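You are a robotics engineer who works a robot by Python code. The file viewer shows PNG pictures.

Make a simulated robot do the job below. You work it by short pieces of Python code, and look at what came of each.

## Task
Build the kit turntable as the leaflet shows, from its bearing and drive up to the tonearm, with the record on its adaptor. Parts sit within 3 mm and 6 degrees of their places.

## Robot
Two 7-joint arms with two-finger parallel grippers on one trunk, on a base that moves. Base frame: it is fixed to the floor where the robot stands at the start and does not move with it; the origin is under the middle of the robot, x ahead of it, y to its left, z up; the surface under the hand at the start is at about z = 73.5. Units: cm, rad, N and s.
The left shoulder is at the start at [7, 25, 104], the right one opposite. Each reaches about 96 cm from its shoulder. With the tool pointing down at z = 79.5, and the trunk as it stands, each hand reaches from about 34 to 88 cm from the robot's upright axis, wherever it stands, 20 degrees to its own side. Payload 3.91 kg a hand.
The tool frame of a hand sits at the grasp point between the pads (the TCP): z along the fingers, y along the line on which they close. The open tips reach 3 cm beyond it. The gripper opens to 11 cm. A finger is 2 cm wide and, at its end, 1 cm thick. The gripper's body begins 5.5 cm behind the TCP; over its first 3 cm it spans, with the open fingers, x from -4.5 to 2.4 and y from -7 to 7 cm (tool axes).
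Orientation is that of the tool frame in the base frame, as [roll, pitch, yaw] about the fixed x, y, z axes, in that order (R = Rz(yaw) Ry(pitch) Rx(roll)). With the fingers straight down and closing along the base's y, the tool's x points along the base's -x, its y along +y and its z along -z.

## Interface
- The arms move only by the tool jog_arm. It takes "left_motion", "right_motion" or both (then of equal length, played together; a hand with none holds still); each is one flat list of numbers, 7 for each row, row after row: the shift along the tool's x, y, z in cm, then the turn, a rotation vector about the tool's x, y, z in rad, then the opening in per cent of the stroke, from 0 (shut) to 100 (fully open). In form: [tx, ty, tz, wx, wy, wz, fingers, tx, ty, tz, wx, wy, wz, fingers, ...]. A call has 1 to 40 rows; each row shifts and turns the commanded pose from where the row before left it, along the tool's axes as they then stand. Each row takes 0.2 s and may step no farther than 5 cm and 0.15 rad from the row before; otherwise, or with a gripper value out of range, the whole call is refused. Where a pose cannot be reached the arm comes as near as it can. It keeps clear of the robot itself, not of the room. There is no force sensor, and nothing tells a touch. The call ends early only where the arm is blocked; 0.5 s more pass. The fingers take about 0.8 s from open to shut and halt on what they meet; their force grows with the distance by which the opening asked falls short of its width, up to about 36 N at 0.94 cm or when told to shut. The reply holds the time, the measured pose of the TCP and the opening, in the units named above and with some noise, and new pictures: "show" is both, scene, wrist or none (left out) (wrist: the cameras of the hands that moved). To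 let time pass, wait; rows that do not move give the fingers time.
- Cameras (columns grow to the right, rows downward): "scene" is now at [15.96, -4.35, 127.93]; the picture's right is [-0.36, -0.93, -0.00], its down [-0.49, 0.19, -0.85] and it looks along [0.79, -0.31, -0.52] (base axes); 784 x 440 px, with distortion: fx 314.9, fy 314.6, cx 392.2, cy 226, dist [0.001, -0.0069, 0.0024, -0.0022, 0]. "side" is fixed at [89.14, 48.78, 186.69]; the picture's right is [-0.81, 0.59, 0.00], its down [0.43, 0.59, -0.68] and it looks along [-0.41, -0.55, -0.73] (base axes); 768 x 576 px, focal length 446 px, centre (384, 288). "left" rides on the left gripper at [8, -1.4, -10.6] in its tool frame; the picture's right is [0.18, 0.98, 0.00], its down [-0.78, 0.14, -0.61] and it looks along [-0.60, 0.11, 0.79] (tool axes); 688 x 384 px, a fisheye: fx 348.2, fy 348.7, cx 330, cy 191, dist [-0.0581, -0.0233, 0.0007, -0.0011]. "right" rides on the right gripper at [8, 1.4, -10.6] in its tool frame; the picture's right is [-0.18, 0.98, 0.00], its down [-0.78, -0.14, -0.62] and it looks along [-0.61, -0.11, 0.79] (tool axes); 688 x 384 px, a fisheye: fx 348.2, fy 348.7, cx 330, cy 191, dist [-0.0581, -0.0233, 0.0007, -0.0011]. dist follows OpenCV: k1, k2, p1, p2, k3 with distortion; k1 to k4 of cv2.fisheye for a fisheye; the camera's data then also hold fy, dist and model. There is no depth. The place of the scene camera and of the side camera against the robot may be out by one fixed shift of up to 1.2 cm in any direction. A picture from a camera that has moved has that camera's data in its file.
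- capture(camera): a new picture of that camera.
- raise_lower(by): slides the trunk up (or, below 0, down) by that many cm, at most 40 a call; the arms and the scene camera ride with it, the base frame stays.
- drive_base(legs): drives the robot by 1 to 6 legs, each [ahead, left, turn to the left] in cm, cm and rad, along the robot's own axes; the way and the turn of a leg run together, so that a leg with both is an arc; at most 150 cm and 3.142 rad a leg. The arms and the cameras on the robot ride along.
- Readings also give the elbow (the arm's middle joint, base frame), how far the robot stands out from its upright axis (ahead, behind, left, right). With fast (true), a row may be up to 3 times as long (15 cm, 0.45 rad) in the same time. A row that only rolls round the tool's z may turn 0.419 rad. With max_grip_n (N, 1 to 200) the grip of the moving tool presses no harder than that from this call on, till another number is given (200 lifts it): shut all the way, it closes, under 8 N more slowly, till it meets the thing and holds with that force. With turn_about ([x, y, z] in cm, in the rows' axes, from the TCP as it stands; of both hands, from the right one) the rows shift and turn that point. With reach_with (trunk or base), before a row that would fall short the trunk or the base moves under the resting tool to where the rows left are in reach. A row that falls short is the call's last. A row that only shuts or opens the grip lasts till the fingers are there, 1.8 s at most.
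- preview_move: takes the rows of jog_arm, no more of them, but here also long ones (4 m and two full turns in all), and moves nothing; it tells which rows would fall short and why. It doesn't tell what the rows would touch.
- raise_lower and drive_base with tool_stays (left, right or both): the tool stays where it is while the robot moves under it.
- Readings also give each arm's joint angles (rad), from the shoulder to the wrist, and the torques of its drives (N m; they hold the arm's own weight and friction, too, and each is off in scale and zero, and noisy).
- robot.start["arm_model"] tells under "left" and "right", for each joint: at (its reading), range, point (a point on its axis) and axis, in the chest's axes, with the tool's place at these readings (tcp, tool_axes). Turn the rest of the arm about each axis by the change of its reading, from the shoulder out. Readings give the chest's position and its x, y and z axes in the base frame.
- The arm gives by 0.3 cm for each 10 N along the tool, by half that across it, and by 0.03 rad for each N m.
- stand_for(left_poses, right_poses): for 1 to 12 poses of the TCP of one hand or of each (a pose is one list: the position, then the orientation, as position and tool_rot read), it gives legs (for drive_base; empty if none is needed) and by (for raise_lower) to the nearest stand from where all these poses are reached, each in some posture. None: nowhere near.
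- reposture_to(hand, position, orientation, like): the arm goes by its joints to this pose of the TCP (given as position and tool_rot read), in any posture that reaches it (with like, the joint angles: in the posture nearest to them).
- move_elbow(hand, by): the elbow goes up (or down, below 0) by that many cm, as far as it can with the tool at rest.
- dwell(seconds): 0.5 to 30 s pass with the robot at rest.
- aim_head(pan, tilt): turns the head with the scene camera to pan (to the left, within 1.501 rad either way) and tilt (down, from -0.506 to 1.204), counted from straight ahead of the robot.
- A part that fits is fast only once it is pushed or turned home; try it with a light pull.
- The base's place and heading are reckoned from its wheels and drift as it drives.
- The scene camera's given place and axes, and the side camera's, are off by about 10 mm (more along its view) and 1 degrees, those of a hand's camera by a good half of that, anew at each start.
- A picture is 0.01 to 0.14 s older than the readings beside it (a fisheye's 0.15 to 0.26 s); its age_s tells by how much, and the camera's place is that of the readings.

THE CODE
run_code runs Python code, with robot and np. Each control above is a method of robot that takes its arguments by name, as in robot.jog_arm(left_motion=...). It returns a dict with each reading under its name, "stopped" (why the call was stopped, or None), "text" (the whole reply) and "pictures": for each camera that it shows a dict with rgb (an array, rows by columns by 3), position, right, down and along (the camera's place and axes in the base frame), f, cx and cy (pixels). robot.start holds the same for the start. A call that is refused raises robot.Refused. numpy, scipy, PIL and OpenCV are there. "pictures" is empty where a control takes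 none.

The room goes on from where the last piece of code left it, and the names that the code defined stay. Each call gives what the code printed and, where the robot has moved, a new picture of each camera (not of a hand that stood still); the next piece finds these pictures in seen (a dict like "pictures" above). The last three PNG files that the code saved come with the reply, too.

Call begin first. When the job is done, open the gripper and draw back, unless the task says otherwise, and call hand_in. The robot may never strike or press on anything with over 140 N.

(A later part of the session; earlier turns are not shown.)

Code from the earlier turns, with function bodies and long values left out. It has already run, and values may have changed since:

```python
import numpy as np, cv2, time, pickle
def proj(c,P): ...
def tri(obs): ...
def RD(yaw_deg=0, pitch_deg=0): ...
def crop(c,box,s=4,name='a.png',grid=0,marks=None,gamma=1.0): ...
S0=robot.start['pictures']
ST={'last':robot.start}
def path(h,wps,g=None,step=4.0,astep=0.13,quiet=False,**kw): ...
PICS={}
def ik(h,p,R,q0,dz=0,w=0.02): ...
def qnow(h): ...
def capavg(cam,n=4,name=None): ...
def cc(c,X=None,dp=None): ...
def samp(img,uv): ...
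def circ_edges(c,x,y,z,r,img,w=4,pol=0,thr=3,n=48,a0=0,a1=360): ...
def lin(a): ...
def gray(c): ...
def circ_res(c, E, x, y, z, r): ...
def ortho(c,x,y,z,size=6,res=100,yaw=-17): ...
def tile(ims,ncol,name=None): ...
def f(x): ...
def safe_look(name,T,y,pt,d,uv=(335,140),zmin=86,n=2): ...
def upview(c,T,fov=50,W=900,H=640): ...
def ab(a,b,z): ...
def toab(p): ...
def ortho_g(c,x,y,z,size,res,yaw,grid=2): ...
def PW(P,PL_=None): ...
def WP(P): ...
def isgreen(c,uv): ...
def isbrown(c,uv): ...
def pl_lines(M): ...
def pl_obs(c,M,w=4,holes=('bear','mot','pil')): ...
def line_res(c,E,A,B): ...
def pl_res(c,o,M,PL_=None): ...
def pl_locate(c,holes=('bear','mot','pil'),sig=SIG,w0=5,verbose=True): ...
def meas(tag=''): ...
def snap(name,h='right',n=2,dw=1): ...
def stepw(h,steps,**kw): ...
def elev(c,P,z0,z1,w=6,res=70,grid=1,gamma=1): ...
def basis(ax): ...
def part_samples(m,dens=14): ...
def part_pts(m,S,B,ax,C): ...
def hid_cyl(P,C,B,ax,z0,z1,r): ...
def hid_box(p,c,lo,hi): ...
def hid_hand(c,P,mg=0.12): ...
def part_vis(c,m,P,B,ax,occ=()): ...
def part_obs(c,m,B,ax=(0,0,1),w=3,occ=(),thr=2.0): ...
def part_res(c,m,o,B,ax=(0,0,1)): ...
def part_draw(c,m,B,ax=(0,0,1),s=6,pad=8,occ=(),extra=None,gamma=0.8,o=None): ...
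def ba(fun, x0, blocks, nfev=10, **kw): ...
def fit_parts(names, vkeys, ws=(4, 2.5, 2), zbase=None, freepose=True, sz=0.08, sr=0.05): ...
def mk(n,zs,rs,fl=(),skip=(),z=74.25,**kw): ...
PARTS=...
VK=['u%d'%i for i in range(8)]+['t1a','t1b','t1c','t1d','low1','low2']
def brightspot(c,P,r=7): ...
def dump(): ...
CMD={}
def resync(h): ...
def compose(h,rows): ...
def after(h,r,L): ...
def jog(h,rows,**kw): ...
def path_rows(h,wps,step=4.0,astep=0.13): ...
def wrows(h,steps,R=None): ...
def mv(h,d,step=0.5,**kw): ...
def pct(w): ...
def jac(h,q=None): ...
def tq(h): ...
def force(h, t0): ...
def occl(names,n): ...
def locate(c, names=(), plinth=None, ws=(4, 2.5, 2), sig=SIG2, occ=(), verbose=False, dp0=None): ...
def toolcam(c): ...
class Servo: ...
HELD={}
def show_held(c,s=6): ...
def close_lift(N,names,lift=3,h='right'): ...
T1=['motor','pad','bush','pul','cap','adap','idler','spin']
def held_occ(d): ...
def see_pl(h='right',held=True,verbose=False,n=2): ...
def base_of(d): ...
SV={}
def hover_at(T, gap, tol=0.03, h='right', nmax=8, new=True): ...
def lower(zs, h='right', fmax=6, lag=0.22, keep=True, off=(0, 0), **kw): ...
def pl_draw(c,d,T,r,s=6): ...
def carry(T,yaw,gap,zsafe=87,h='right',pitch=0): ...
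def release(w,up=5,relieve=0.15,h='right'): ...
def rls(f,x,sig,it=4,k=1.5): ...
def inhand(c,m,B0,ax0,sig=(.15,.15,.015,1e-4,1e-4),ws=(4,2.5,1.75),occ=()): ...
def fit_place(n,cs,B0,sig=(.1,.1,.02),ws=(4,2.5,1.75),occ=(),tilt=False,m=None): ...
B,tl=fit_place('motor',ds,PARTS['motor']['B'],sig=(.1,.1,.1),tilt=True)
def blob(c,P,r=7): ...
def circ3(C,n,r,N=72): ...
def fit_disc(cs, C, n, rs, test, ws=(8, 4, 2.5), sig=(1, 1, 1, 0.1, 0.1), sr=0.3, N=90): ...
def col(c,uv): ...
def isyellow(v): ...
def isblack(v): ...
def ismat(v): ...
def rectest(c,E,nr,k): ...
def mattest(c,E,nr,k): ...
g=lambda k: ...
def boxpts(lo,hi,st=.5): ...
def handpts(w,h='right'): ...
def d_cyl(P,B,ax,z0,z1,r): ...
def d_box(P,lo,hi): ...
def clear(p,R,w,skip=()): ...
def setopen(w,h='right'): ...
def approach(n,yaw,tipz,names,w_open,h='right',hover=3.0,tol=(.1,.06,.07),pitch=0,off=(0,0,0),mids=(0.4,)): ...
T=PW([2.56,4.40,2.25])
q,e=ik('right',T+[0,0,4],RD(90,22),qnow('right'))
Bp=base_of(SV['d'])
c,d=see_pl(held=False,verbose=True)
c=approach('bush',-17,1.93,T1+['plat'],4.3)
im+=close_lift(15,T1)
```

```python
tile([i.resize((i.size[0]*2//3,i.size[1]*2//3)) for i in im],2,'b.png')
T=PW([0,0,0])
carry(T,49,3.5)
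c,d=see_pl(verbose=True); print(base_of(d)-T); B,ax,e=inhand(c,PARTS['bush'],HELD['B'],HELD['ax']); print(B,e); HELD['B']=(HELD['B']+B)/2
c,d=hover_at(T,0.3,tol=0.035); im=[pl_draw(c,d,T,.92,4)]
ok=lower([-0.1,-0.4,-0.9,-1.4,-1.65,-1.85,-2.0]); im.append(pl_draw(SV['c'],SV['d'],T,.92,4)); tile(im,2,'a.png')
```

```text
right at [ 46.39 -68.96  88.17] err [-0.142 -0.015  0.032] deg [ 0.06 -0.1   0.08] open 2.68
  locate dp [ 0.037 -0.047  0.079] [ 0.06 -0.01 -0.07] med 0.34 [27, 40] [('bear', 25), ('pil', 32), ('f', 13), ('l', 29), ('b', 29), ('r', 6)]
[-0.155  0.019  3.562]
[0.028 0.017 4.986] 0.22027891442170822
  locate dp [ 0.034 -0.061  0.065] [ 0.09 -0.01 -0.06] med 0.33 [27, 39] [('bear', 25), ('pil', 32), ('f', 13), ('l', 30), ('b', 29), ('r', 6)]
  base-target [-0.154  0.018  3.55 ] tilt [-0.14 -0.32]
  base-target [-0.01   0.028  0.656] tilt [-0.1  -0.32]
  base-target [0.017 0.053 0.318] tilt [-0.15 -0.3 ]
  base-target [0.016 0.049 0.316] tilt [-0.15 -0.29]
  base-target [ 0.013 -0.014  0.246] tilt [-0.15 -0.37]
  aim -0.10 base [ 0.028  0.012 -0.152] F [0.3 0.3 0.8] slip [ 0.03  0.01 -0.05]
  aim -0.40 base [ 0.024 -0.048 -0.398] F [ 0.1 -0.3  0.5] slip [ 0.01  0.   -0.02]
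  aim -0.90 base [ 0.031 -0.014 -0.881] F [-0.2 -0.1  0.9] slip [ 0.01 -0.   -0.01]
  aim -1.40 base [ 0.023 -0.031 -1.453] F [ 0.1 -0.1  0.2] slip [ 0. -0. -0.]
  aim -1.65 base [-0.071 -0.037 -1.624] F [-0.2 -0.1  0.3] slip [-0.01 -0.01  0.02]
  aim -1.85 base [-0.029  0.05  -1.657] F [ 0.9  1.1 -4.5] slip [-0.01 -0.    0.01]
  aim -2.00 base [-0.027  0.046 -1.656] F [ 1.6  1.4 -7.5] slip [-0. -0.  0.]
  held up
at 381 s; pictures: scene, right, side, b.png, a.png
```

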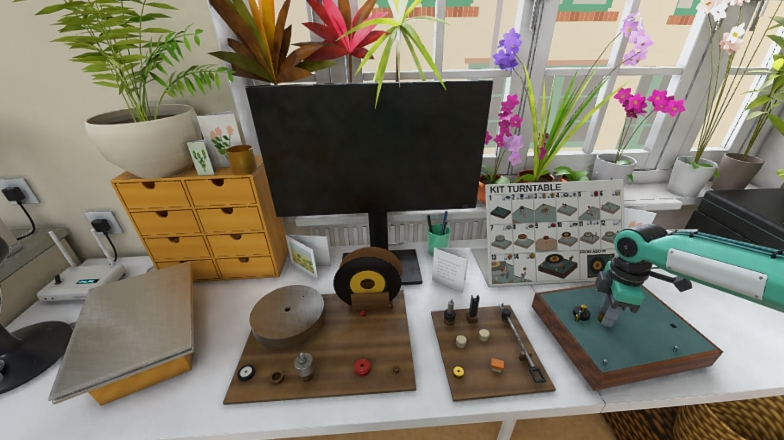

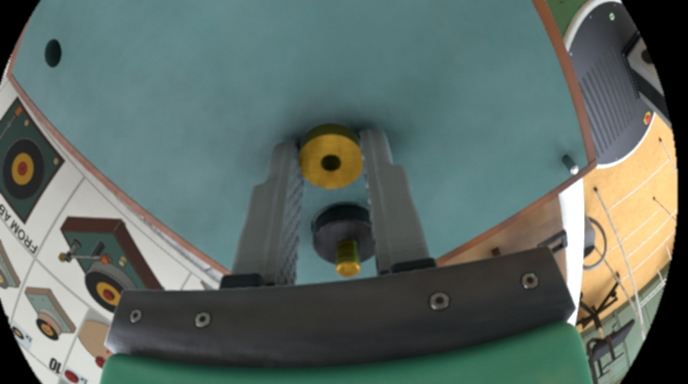

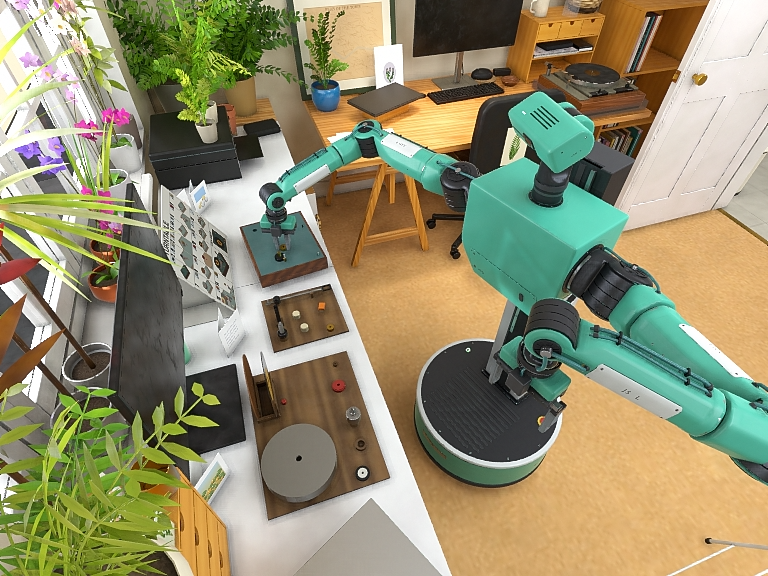

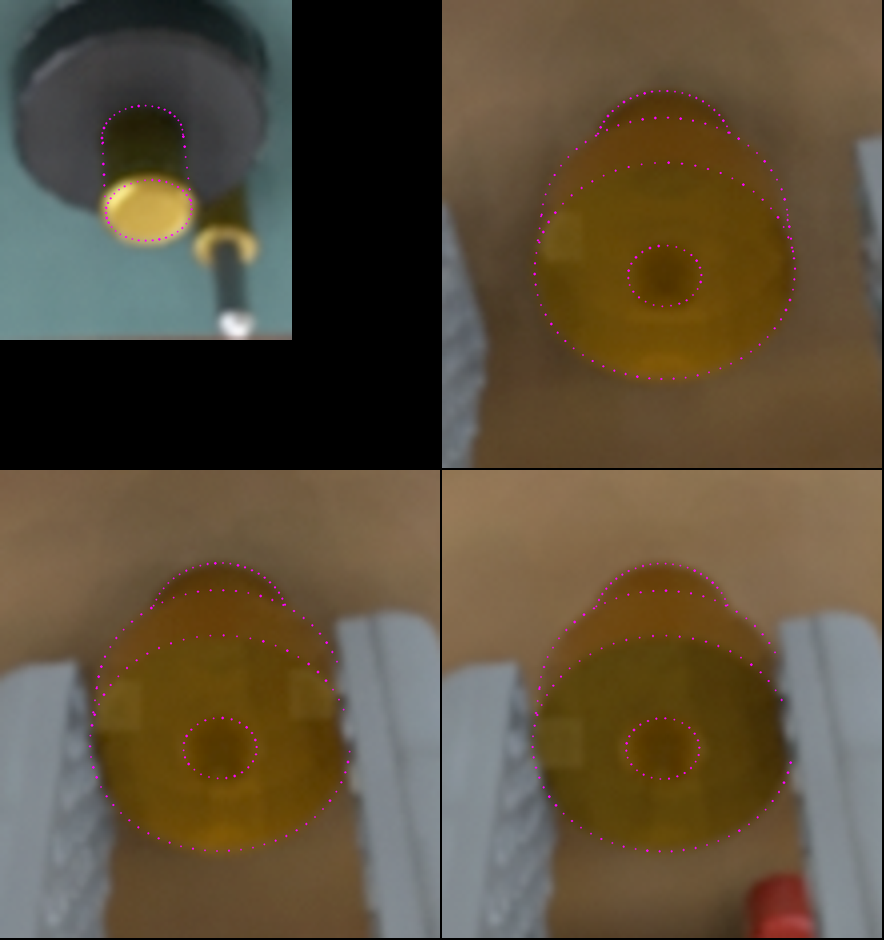

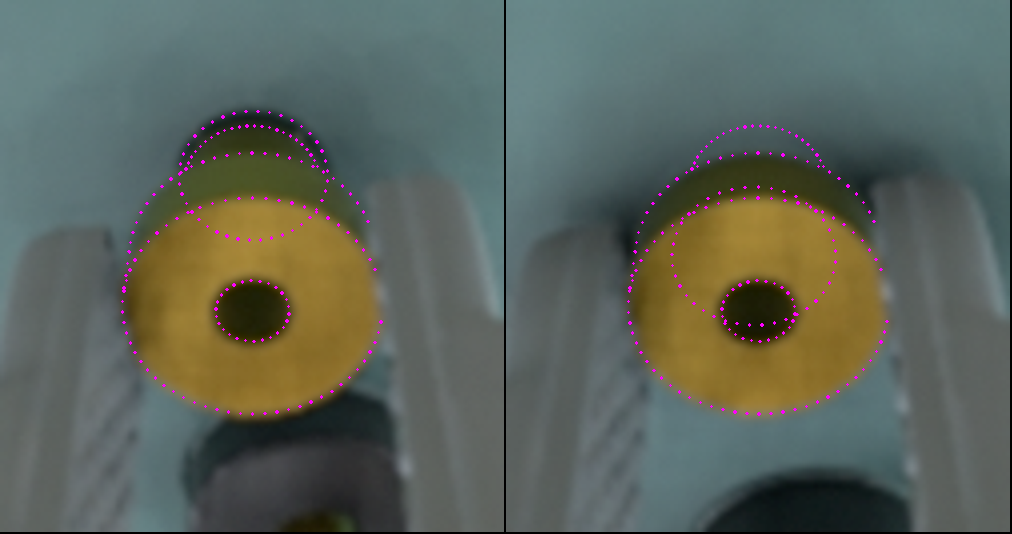

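```python
Bb=base_of(SV['d']); release(4.2,5,relieve=0.35); HOLES=['pil']
PARTS['bush']['skip']=((0,0),(0,1),(0,2)); PARTS['bush']['B']=Bb
setopen(11)
ONPL=['post','sh1','sh2','motor']
ds=[]
for k,(y,pt) in {'bA':(49,-8),'bB':(-60,-10),'bC':(120,-10)}.items():
    c=safe_look(k,PW([1,2.5,1]),y,pt,19,uv=(335,160),zmin=85,n=3); ds.append(locate(c,ONPL,HOLES,verbose=True,occ=occl(['bush','pul'],None)))
B,tl=fit_place('bush',ds,Bb,sig=(.1,.1,.1),tilt=True); print('bush',WP(B),tl); PARTS['bush']['B']=fit_place('bush',ds,Bb,sig=(.1,.1,.1)); print(WP(PARTS['bush']['B']))
B,tl=fit_place('pul',ds+[cc(PICS['pA'])],PARTS['pul']['B'],sig=(.1,.1,.1),tilt=True); print('pul',WP(B),tl); PARTS['pul']['B']=fit_place('pul',ds+[cc(PICS['pA'])],PARTS['pul']['B'],sig=(.1,.1,.1)); print(WP(PARTS['pul']['B']))
tile([part_draw(d,PARTS[n],PARTS[n]['B'],s=4,pad=14) for n in('bush','pul') for d in ds],3,'a.png')
print('laptop',[ (toab(P).round(1),e) for P,e in [tri([(S0['scene'],(175,322)),(seen['scene'],(192,353)),(S0['left'],(484,133))]),tri([(S0['scene'],(177,234)),(seen['scene'],(191,262))])]],toab(PARTS['idler']['B']))
dump()
```

```text
right opening 4.2 at [ 46.45 -68.77  83.02]
right opening 10.96 at [ 46.6  -68.8   87.86]
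bA [ 45.91 -68.27  88.61] [-0.16  0.04  0.08] [ 1.258  1.522 -1.407  1.538  1.461 -1.515 -0.829]
  locate dp [ 0.087  0.007 -0.046] [-0.02 -0.02  0.01] med 0.36 [60, 27, 62] [('pil', 32), ('f', 15), ('l', 27), ('b', 33), ('r', 8)]
bB [ 47.15 -64.74  88.18] [-0.08  0.07  0.03] [ 1.166  1.489 -1.312  1.47   1.705 -1.515  1.014]
  locate dp [-0.002  0.02  -0.088] [0.01 0.09 0.16] med 0.56 [64, 29, 65] [('f', 36), ('l', 27), ('b', 9)]
bC skip 13.936571080346662
Traceback (most recent call last):
  File "code47", line 8, in <module>
    c=safe_look(k,PW([1,2.5,1]),y,pt,19,uv=(335,160),zmin=85,n=3); ds.append(locate(c,ONPL,HOLES,verbose=True,occ=occl(['bush','pul'],None)))
                                                                             ~~~~~~^^^^^^^^^^^^^^^^^^^^^^^^^^^^^^^^^^^^^^^^^^^^^^^^^^^^^^^^^
TypeError: argument of type 'NoneType' is not iterable
at 391 s; pictures: scene, right, side
```

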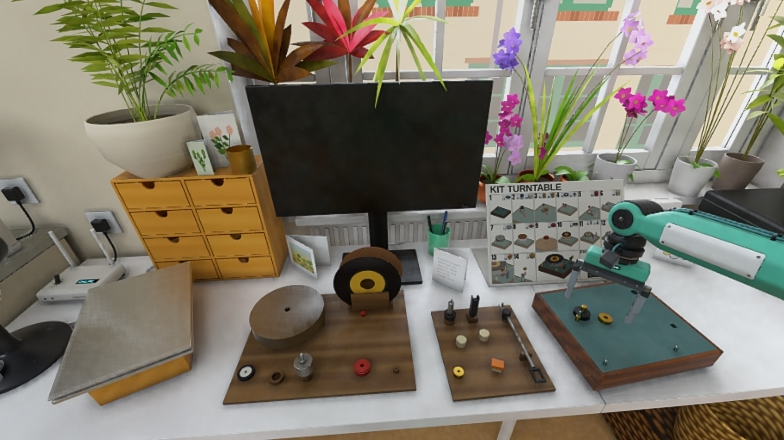

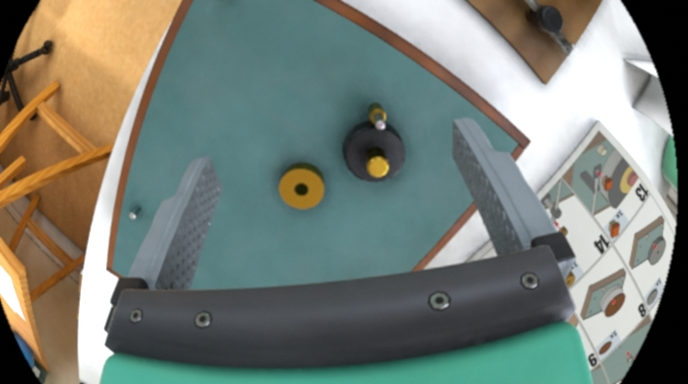

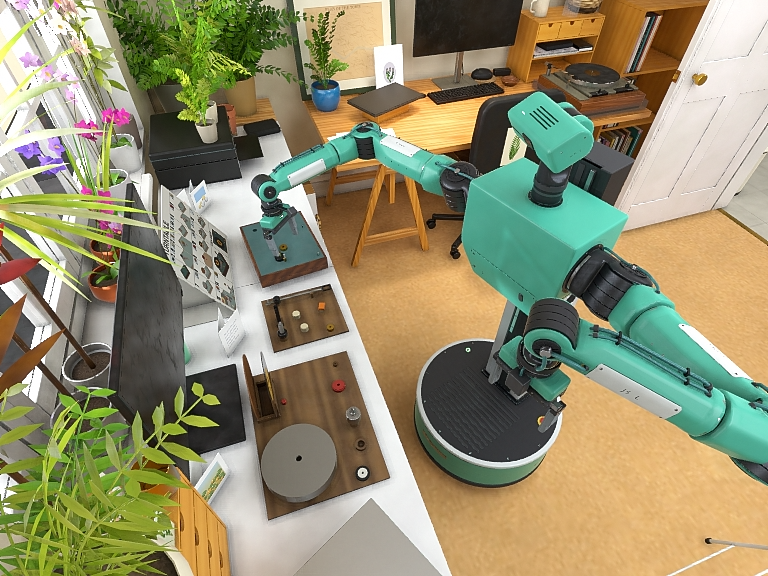

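```python
c=safe_look('bC',PW([1,2.5,1]),-5,8,20,uv=(335,160),zmin=85,n=3); ds.append(locate(c,ONPL,HOLES,verbose=True,occ=occl(['bush','pul'],None)))
B,tl=fit_place('bush',ds,Bb,sig=(.1,.1,.1),tilt=True); print('bush',WP(B),tl); PARTS['bush']['B']=fit_place('bush',ds,Bb,sig=(.1,.1,.1)); print(WP(PARTS['bush']['B']))
B,tl=fit_place('pul',ds+[cc(PICS['pA'])],PARTS['pul']['B'],sig=(.1,.1,.1),tilt=True); print('pul',WP(B),tl); PARTS['pul']['B']=fit_place('pul',ds+[cc(PICS['pA'])],PARTS['pul']['B'],sig=(.1,.1,.1)); print(WP(PARTS['pul']['B']))
tile([part_draw(d,PARTS[n],PARTS[n]['B'],s=4,pad=14) for n in('bush','pul') for d in ds],3,'a.png')
print('laptop',[ (toab(P).round(1),e) for P,e in [tri([(S0['scene'],(175,322)),(seen['scene'],(192,353)),(S0['left'],(484,133))]),tri([(S0['scene'],(177,234)),(seen['scene'],(191,262))])]],toab(PARTS['idler']['B']))
dump()
```

```text
bC [ 42.71 -65.84  88.38] [-0.11 -0.04  0.08] [ 1.115  1.716 -1.346  1.752  1.569 -1.194  0.138]
  locate dp [ 0.035  0.111 -0.179] [-0.02 -0.04  0.17] med 0.48 [65, 29, 65] [('pil', 11), ('f', 14), ('l', 33), ('b', 12), ('r', 25)]
bush [ 0.139  0.031 -1.724] [-2.899  1.401]
[-0.002  0.072 -1.722]
pul [2.52  4.399 1.309] [ 0.292 -1.094]
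[2.523 4.385 1.312]
laptop [(array([62.3, 40.9, 80. ]), [4.9, 3.7, 10.7]), (array([93.9, 55. , 80.2]), [0.9, 0.8])] [61.033 31.264 74.321]
at 394 s; pictures: scene, right, side, a.png
```

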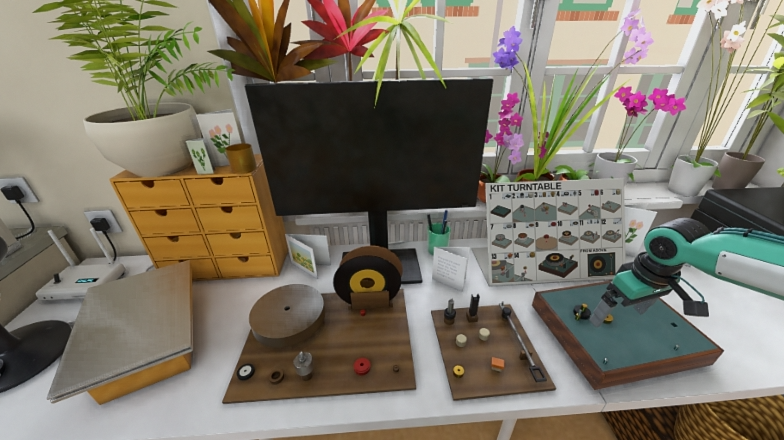

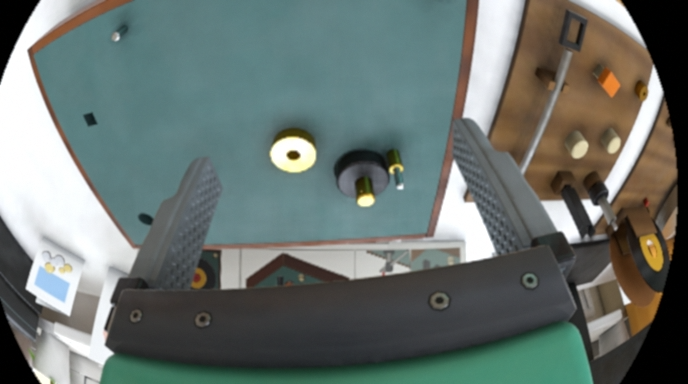

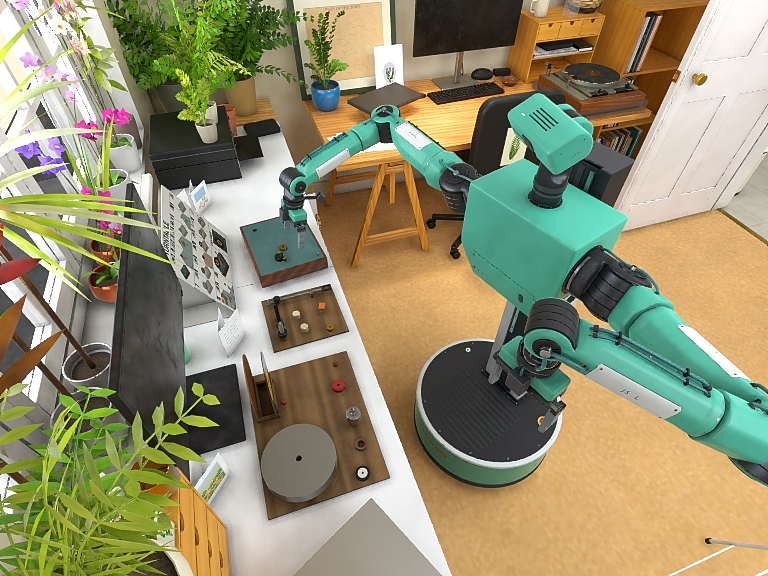

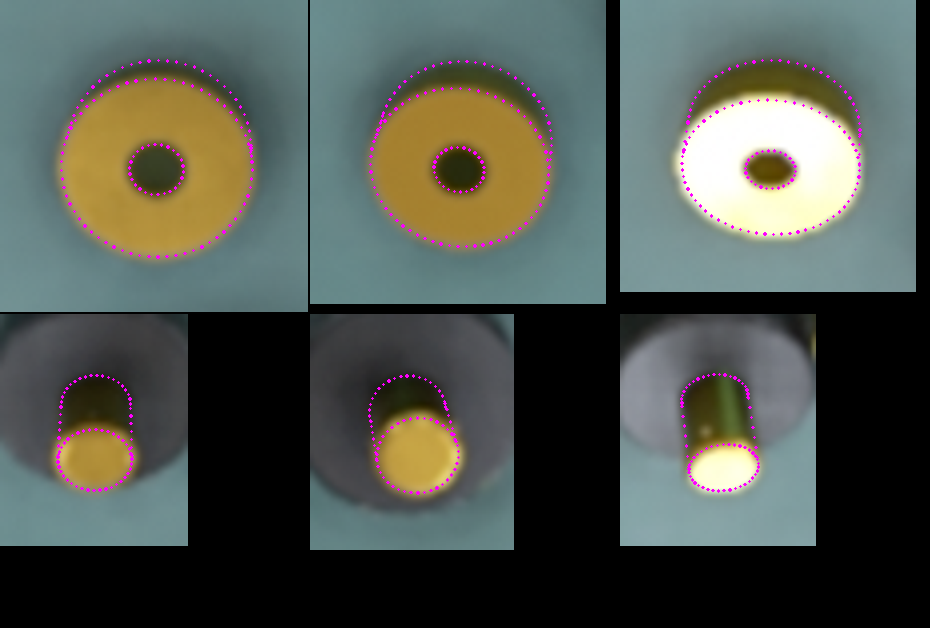

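```python
ONPL=['post','sh1','sh2','motor','bush']
path('right',[((46,-60,93),RD(-10)),((56,-20,92),RD(-10)),((65,8,90),RD(-10))],step=4)
c=approach('idler',-10,0.17,T1+['plat'],5.0,hover=4); im=[show_held(c,4)]; print(HELD['B'],ST['last']['right_elbow'])
im+=close_lift(15,T1); T1.remove('idler'); tile([i.resize((500,500)) for i in im],3,'a.png')
```

```text
right at [64.79  8.11 89.96] err [-0.21  0.11 -0.04] deg [ 0.05 -0.24 -0.12] open 10.96
right opening 4.97 at [64.85  8.16 89.85]
  locate dp [-0.059  0.117 -0.049] [ 0.   -0.03  0.12] med 0.39 [53, 123, 164, 179, 48] []
hover err [-0.117 -0.017  0.039]
  z 0.4 err [-0.045 -0.079 -0.023] rot [ 0.06 -0.15  0.01]
  z 0 err [0.014 0.012 0.024] rot [ 0.1  -0.18  0.05]
[-0.005 -0.02   3.186] [44.79, -17.21, 102.42]
right opening 3.45 at [67.67 11.48 77.52]
before [-0.005 -0.02   3.186] closed [ 0.027 -0.     3.191] [-0.003  0.002 -1.   ] 0.21 open 3.45
lifted [0.026 0.001 3.198] [-0.003  0.002 -1.   ] 0.21 open 3.45
at 410 s; pictures: scene, right, side, a.png
```

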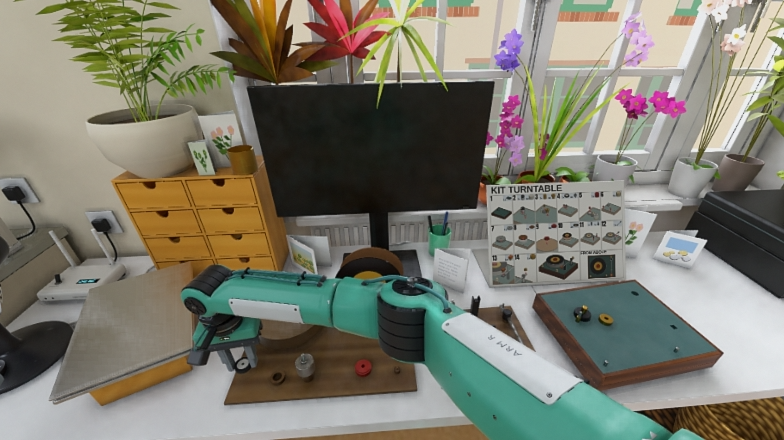

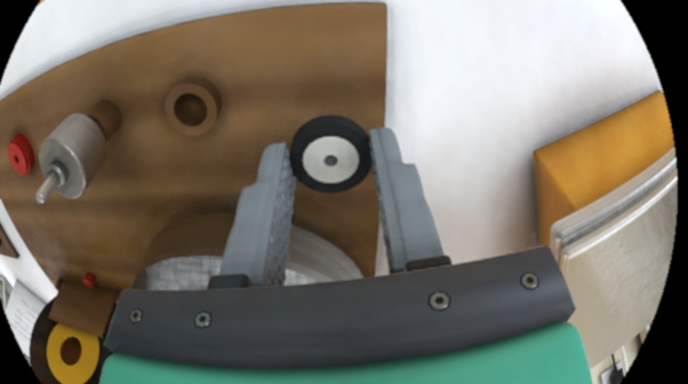

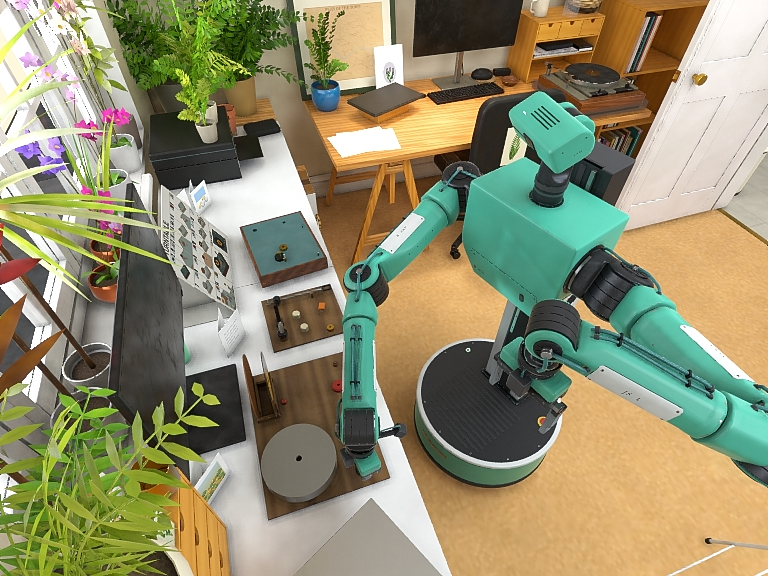

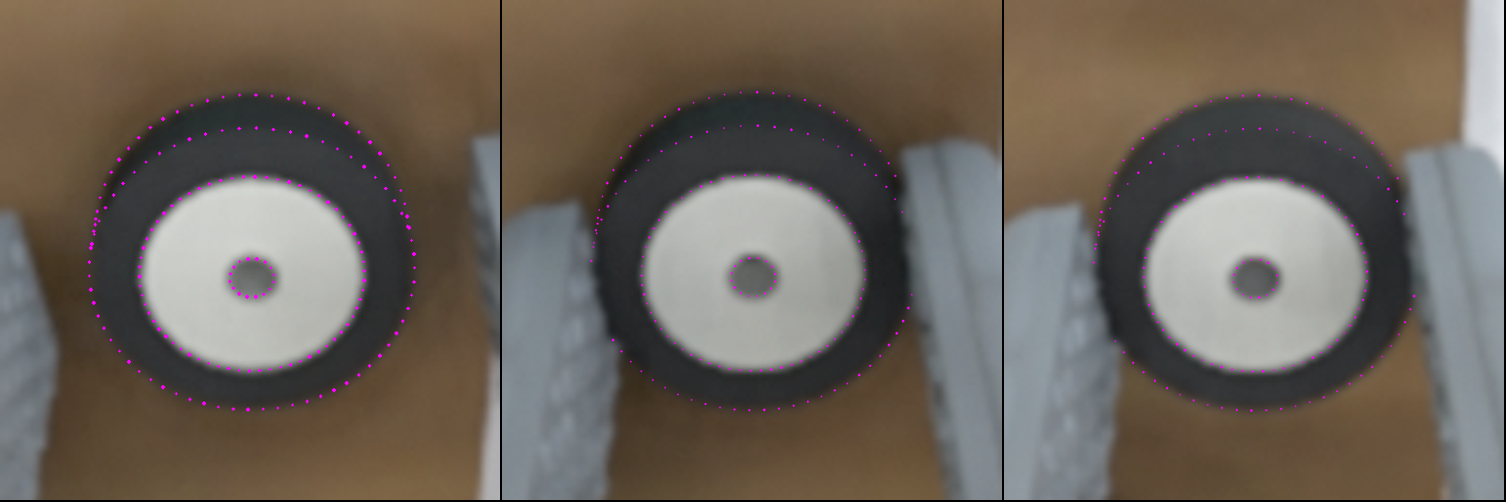

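```python
T=PW([1.268,6.47,3.1])
carry(T,-71,3.0)
c,d=see_pl(verbose=True); print(base_of(d)-T); B,ax,e=inhand(c,PARTS['idler'],HELD['B'],HELD['ax']); print(B,e); HELD['B']=(HELD['B']+B)/2
im=[pl_draw(c,d,T,.22,4)]
c,d=hover_at(T,0.25,tol=0.03); im.append(pl_draw(c,d,T,.22,4))
ok=lower([-0.1,-0.35,-0.8,-1.2,-1.5,-1.7,-1.85]); im.append(pl_draw(SV['c'],SV['d'],T,.22,4)); tile(im,3,'a.png')
```

```text
right at [ 48.97 -62.93  88.79] err [-0.009 -0.059 -0.155] deg [-0.04 -0.05  0.15] open 3.45
  locate dp [ 0.065 -0.061  0.131] [-0.01 -0.09  0.1 ] med 0.3 [42, 27, 29] [('f', 39), ('l', 31), ('b', 13)]
[ 0.044 -0.123  3.006]
[ 0.015 -0.001  3.209] 0.23647690483024497
  locate dp [ 0.063 -0.073  0.129] [-0.01 -0.13  0.09] med 0.27 [42, 27, 29] [('f', 39), ('l', 30), ('b', 13)]
  base-target [ 0.045 -0.141  3.008] tilt [ 0.   -0.06]
  base-target [-0.078  0.094  0.582] tilt [-0.05 -0.06]
  base-target [0.004 0.099 0.165] tilt [-0.02 -0.07]
  base-target [-0.014  0.076  0.239] tilt [-0.1 -0. ]
  base-target [-0.018  0.076  0.239] tilt [-0.11 -0.02]
  base-target [0.001 0.045 0.213] tilt [-0.01 -0.07]
  base-target [-0.006  0.048  0.216] tilt [-0.05 -0.04]
  base-target [-0.001  0.045  0.211] tilt [-0.01 -0.06]
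  base-target [0.003 0.045 0.214] tilt [-0.01 -0.07]
  aim -0.10 base [ 0.003 -0.02  -0.115] F [-0.1 -0.   0.4] slip [-0.02 -0.    0.04]
  aim -0.35 base [-0.003 -0.043 -0.347] F [-0.2 -0.   0.4] slip [-0.02 -0.    0.03]
  aim -0.80 base [ 0.017 -0.012 -0.834] F [-0.3 -0.   0.4] slip [-0.02  0.    0.02]
  aim -1.20 base [ 0.033 -0.037 -1.178] F [-0.3 -0.   0.3] slip [-0.01  0.    0.02]
  aim -1.50 base [ 0.021 -0.057 -1.463] F [ 0.  -0.6  0.2] slip [-0.02 -0.    0.03]
  aim -1.70 base [ 0.047 -0.017 -1.554] F [ 0.3  0.5 -3. ] slip [-0.01 -0.    0.02]
  aim -1.85 base [ 0.025 -0.007 -1.556] F [-1.8  1.  -6.7] slip [-0.02 -0.    0.02]
  held up
at 436 s; pictures: scene, right, side, a.png
```

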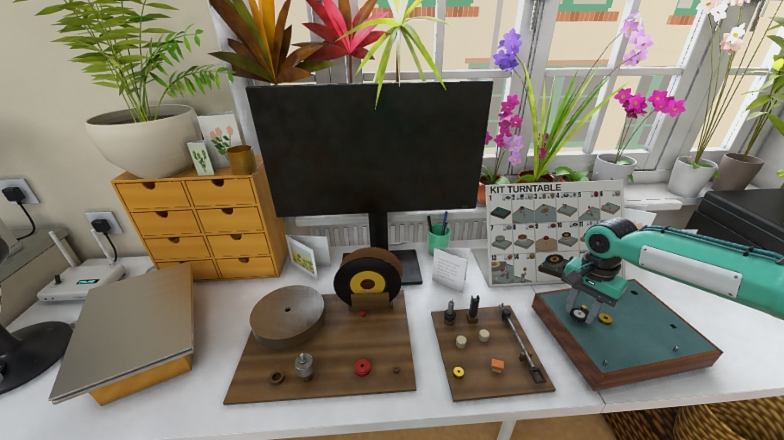

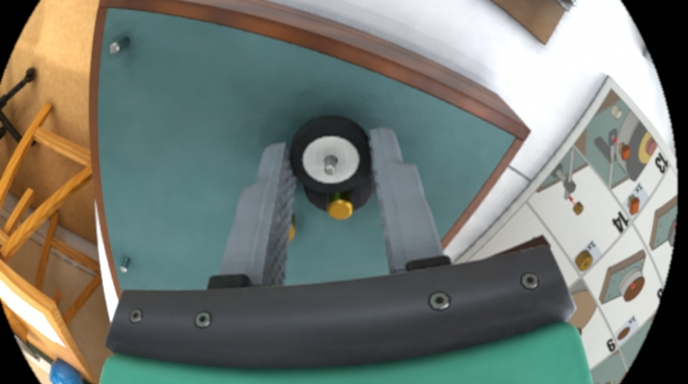

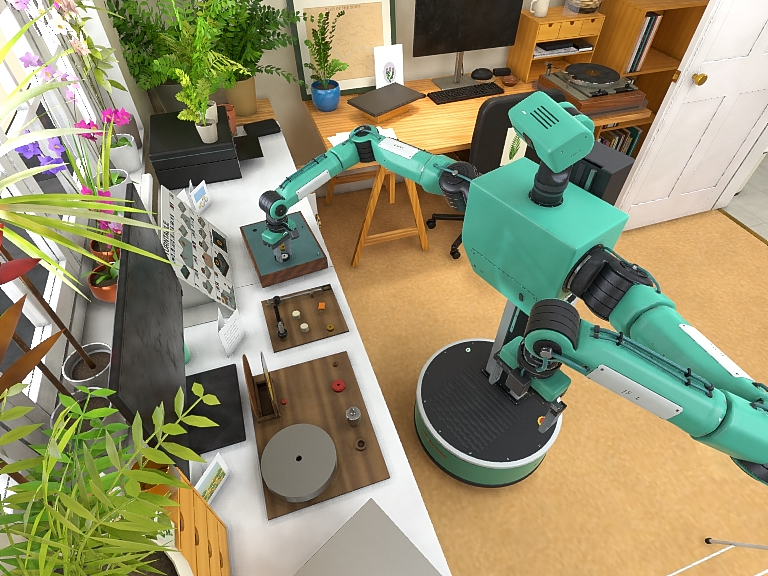

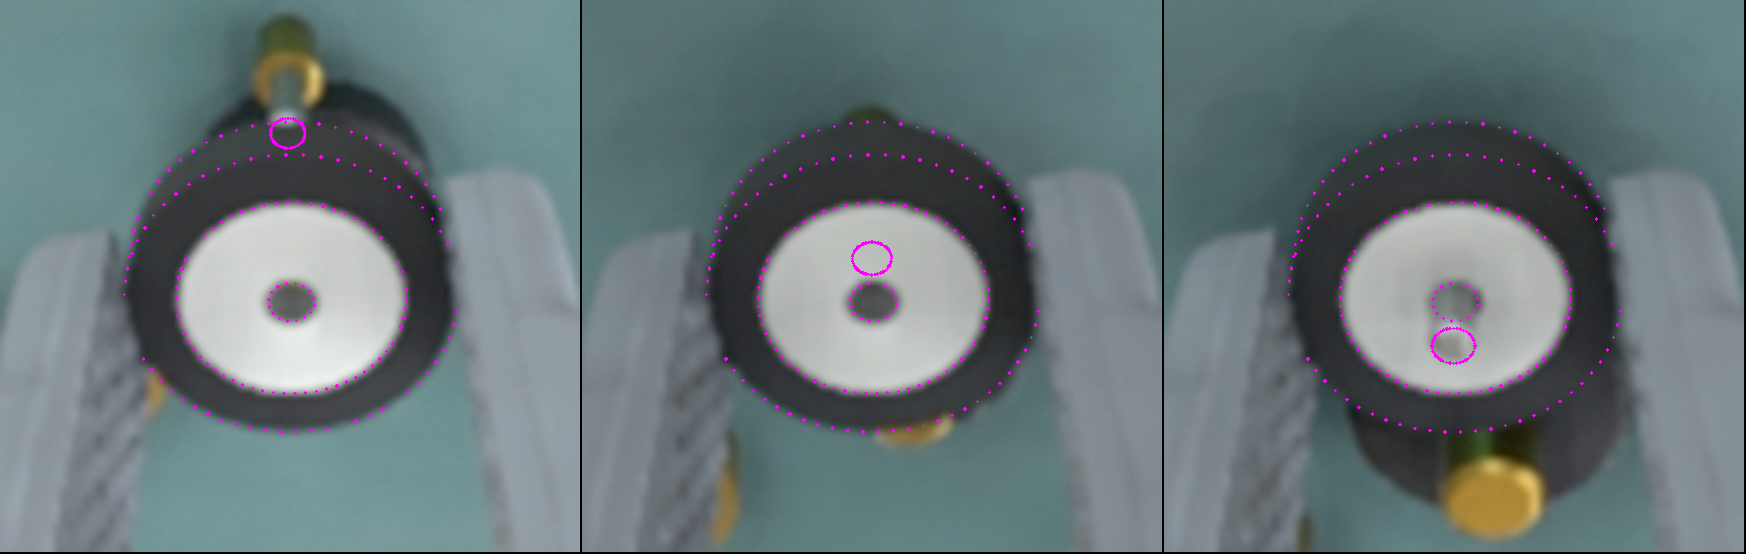

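```python
Bi=base_of(SV['d']); release(4.8,5,relieve=0.3)
ONPL=['sh1','sh2','bush']
c,d=see_pl(held=False,verbose=True); PICS['iA']=c
PARTS['idler']['fl']=PARTS['idler']['fl'][:1]
PARTS['idler']['B']=fit_place('idler',[d],Bi); print(WP(PARTS['idler']['B']))
im=[part_draw(d,PARTS['idler'],PARTS['idler']['B'],pad=25,s=4)]
ONPL=['sh1','sh2','bush','idler']
print('spindle',fit_place('spin',[cc(PICS[k]) for k in VK],PARTS['spin']['B'],sig=(.1,.1,.01),tilt=True,ws=(2,1.75)))
path('right',[((49,-60,93),None),((58,-12,92),RD(-17))],step=4)
c=approach('spin',-17,3.45,T1+['plat'],5.4,hover=4); im.append(show_held(c,4)); print(HELD['B']); tile(im,2,'a.png')
```

```text
right opening 4.75 at [ 49.02 -62.96  84.36]
  locate dp [-0.019  0.065 -0.026] [-0.05 -0.02  0.05] med 0.38 [27, 29, 60] [('f', 40), ('l', 31), ('b', 15)]
[1.275 6.442 1.541]
spindle (array([61.881, -0.93 , 74.327]), array([-0.079, -0.257]))
right at [ 57.86 -11.84  91.85] err [-0.14  0.16 -0.15] deg [ 0.02  0.17 -0.34] open 4.75
right opening 5.37 at [ 57.85 -11.94  91.84]
  locate dp [0.055 0.026 0.054] [-0.09 -0.2  -0.08] med 0.41 [172, 183, 53] []
hover err [-0.017 -0.15  -0.046]
  z 0.4 err [0.007 0.105 0.018] rot [-0.09  0.01  0.14]
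  z 0 err [0.008 0.074 0.007] rot [-0.14  0.02  0.16]
  z 0 err [-0.012 -0.023  0.008] rot [-0.12  0.04  0.15]
[0.012 0.038 6.482]
at 452 s; pictures: scene, right, side, a.png
```

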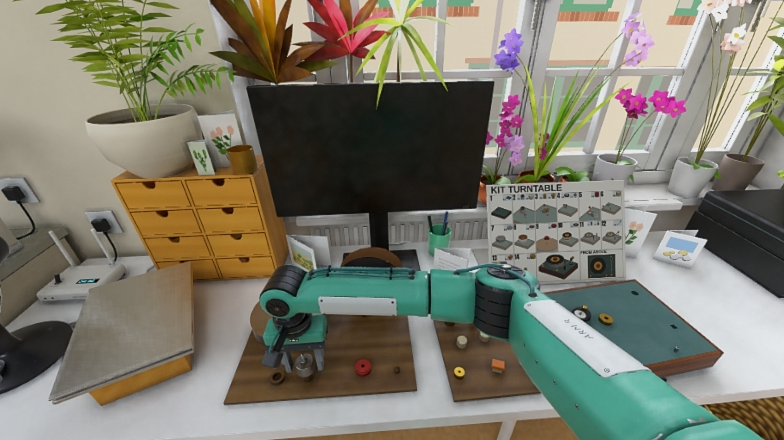

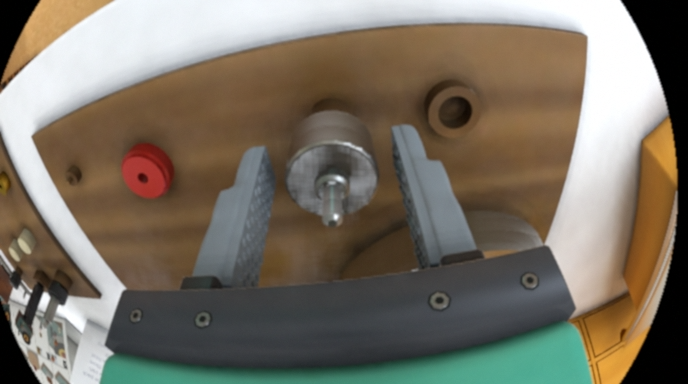

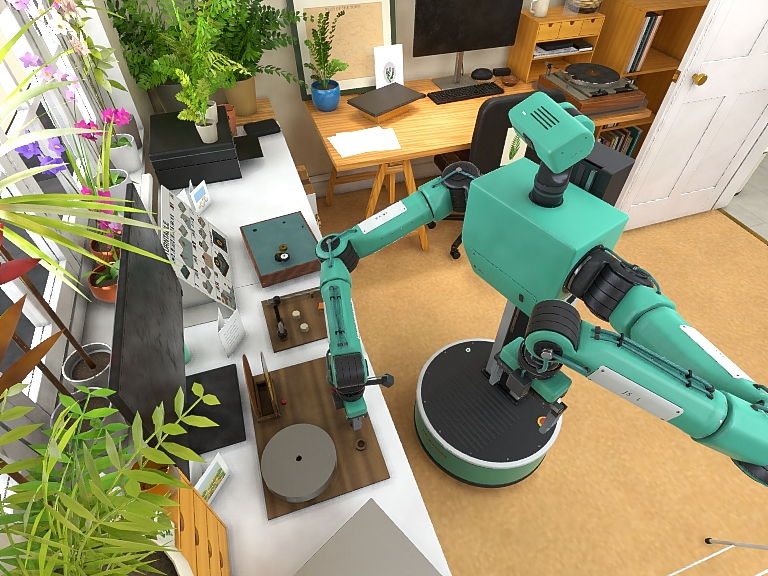

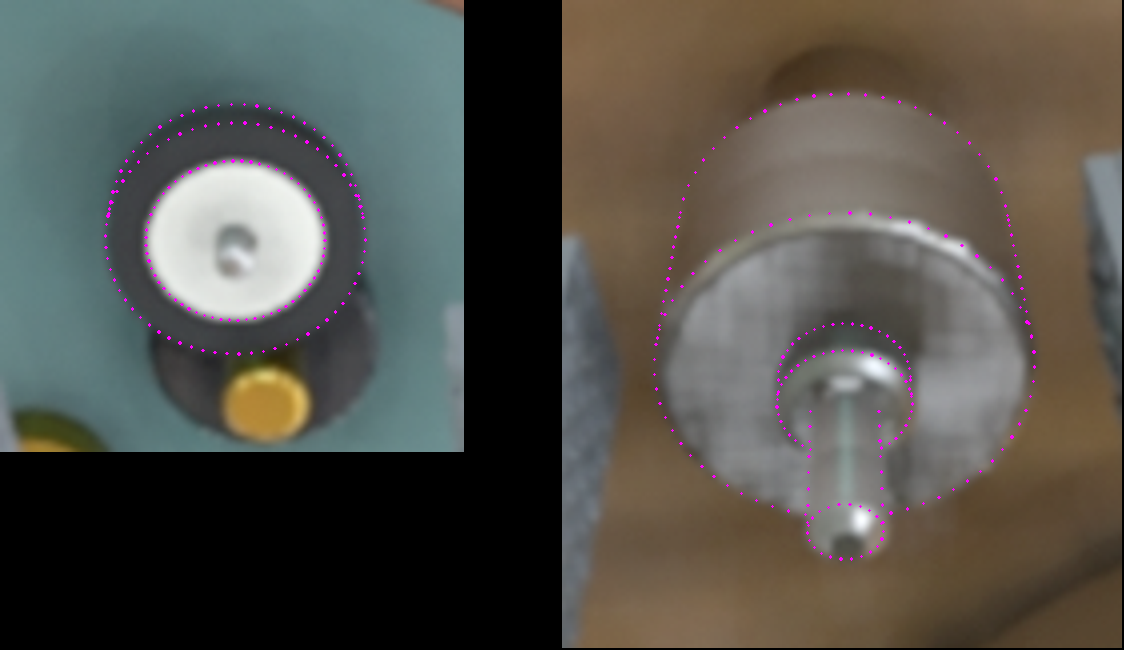

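```python
im=close_lift(20,T1,lift=4); T1.remove('spin')
T=PARTS['bush']['B']+[0,0,PARTS['bush']['zs'][2]]; print(WP(T))
carry(T,49,3.0)
c,d=see_pl(verbose=True); print(base_of(d)-T); B,ax,e=inhand(c,PARTS['spin'],HELD['B'],HELD['ax']); print(B,e)
print(inhand(c,PARTS['spin'],HELD['B'],HELD['ax'],sig=(.15,.15,.02,.02,.02)))
tile([i.resize((i.size[0]*2//3,i.size[1]*2//3)) for i in im]+[pl_draw(c,d,T,.39,4)],3,'a.png')
s=capavg('scene',4); sd=capavg('side',4)
uv=proj(s,T+[0,0,4])[0]; u2=proj(sd,T+[0,0,4])[0]
tile([crop(s,(uv[0]-40,uv[1]-40,uv[0]+40,uv[1]+40),8,None,marks=proj(s,[T,base_of(d),base_of(d)+[0,0,3]])),crop(sd,(u2[0]-40,u2[1]-40,u2[0]+40,u2[1]+40),8,None)],2,'b.png')
```

```text
right opening 3.71 at [61.89 -0.93 80.87]
before [0.012 0.038 6.482] closed [-0.03   0.01   6.479] [ 0.    -0.002 -1.   ] 0.25 open 3.71
lifted [-0.034  0.008  6.479] [ 0.    -0.002 -1.   ] 0.27 open 3.7
[-0.002  0.072  1.005]
right at [ 46.42 -68.87  90.26] err [-0.068  0.045  0.13 ] deg [-0.02  0.06  0.31] open 3.72
  locate dp [ 0.03  -0.042 -0.021] [ 0.01 -0.01 -0.09] med 0.46 [27, 99] [('pil', 32), ('f', 13), ('l', 29), ('b', 30), ('r', 5)]
[-0.014 -0.048  3.079]
[-0.055  0.025  6.488] 0.42796260862272945
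(array([-0.123,  0.01 ,  6.49 ]), array([ 0.013, -0.   , -1.   ]), 0.31000216851266665)
at 465 s; pictures: scene, right, side, a.png, b.png
```

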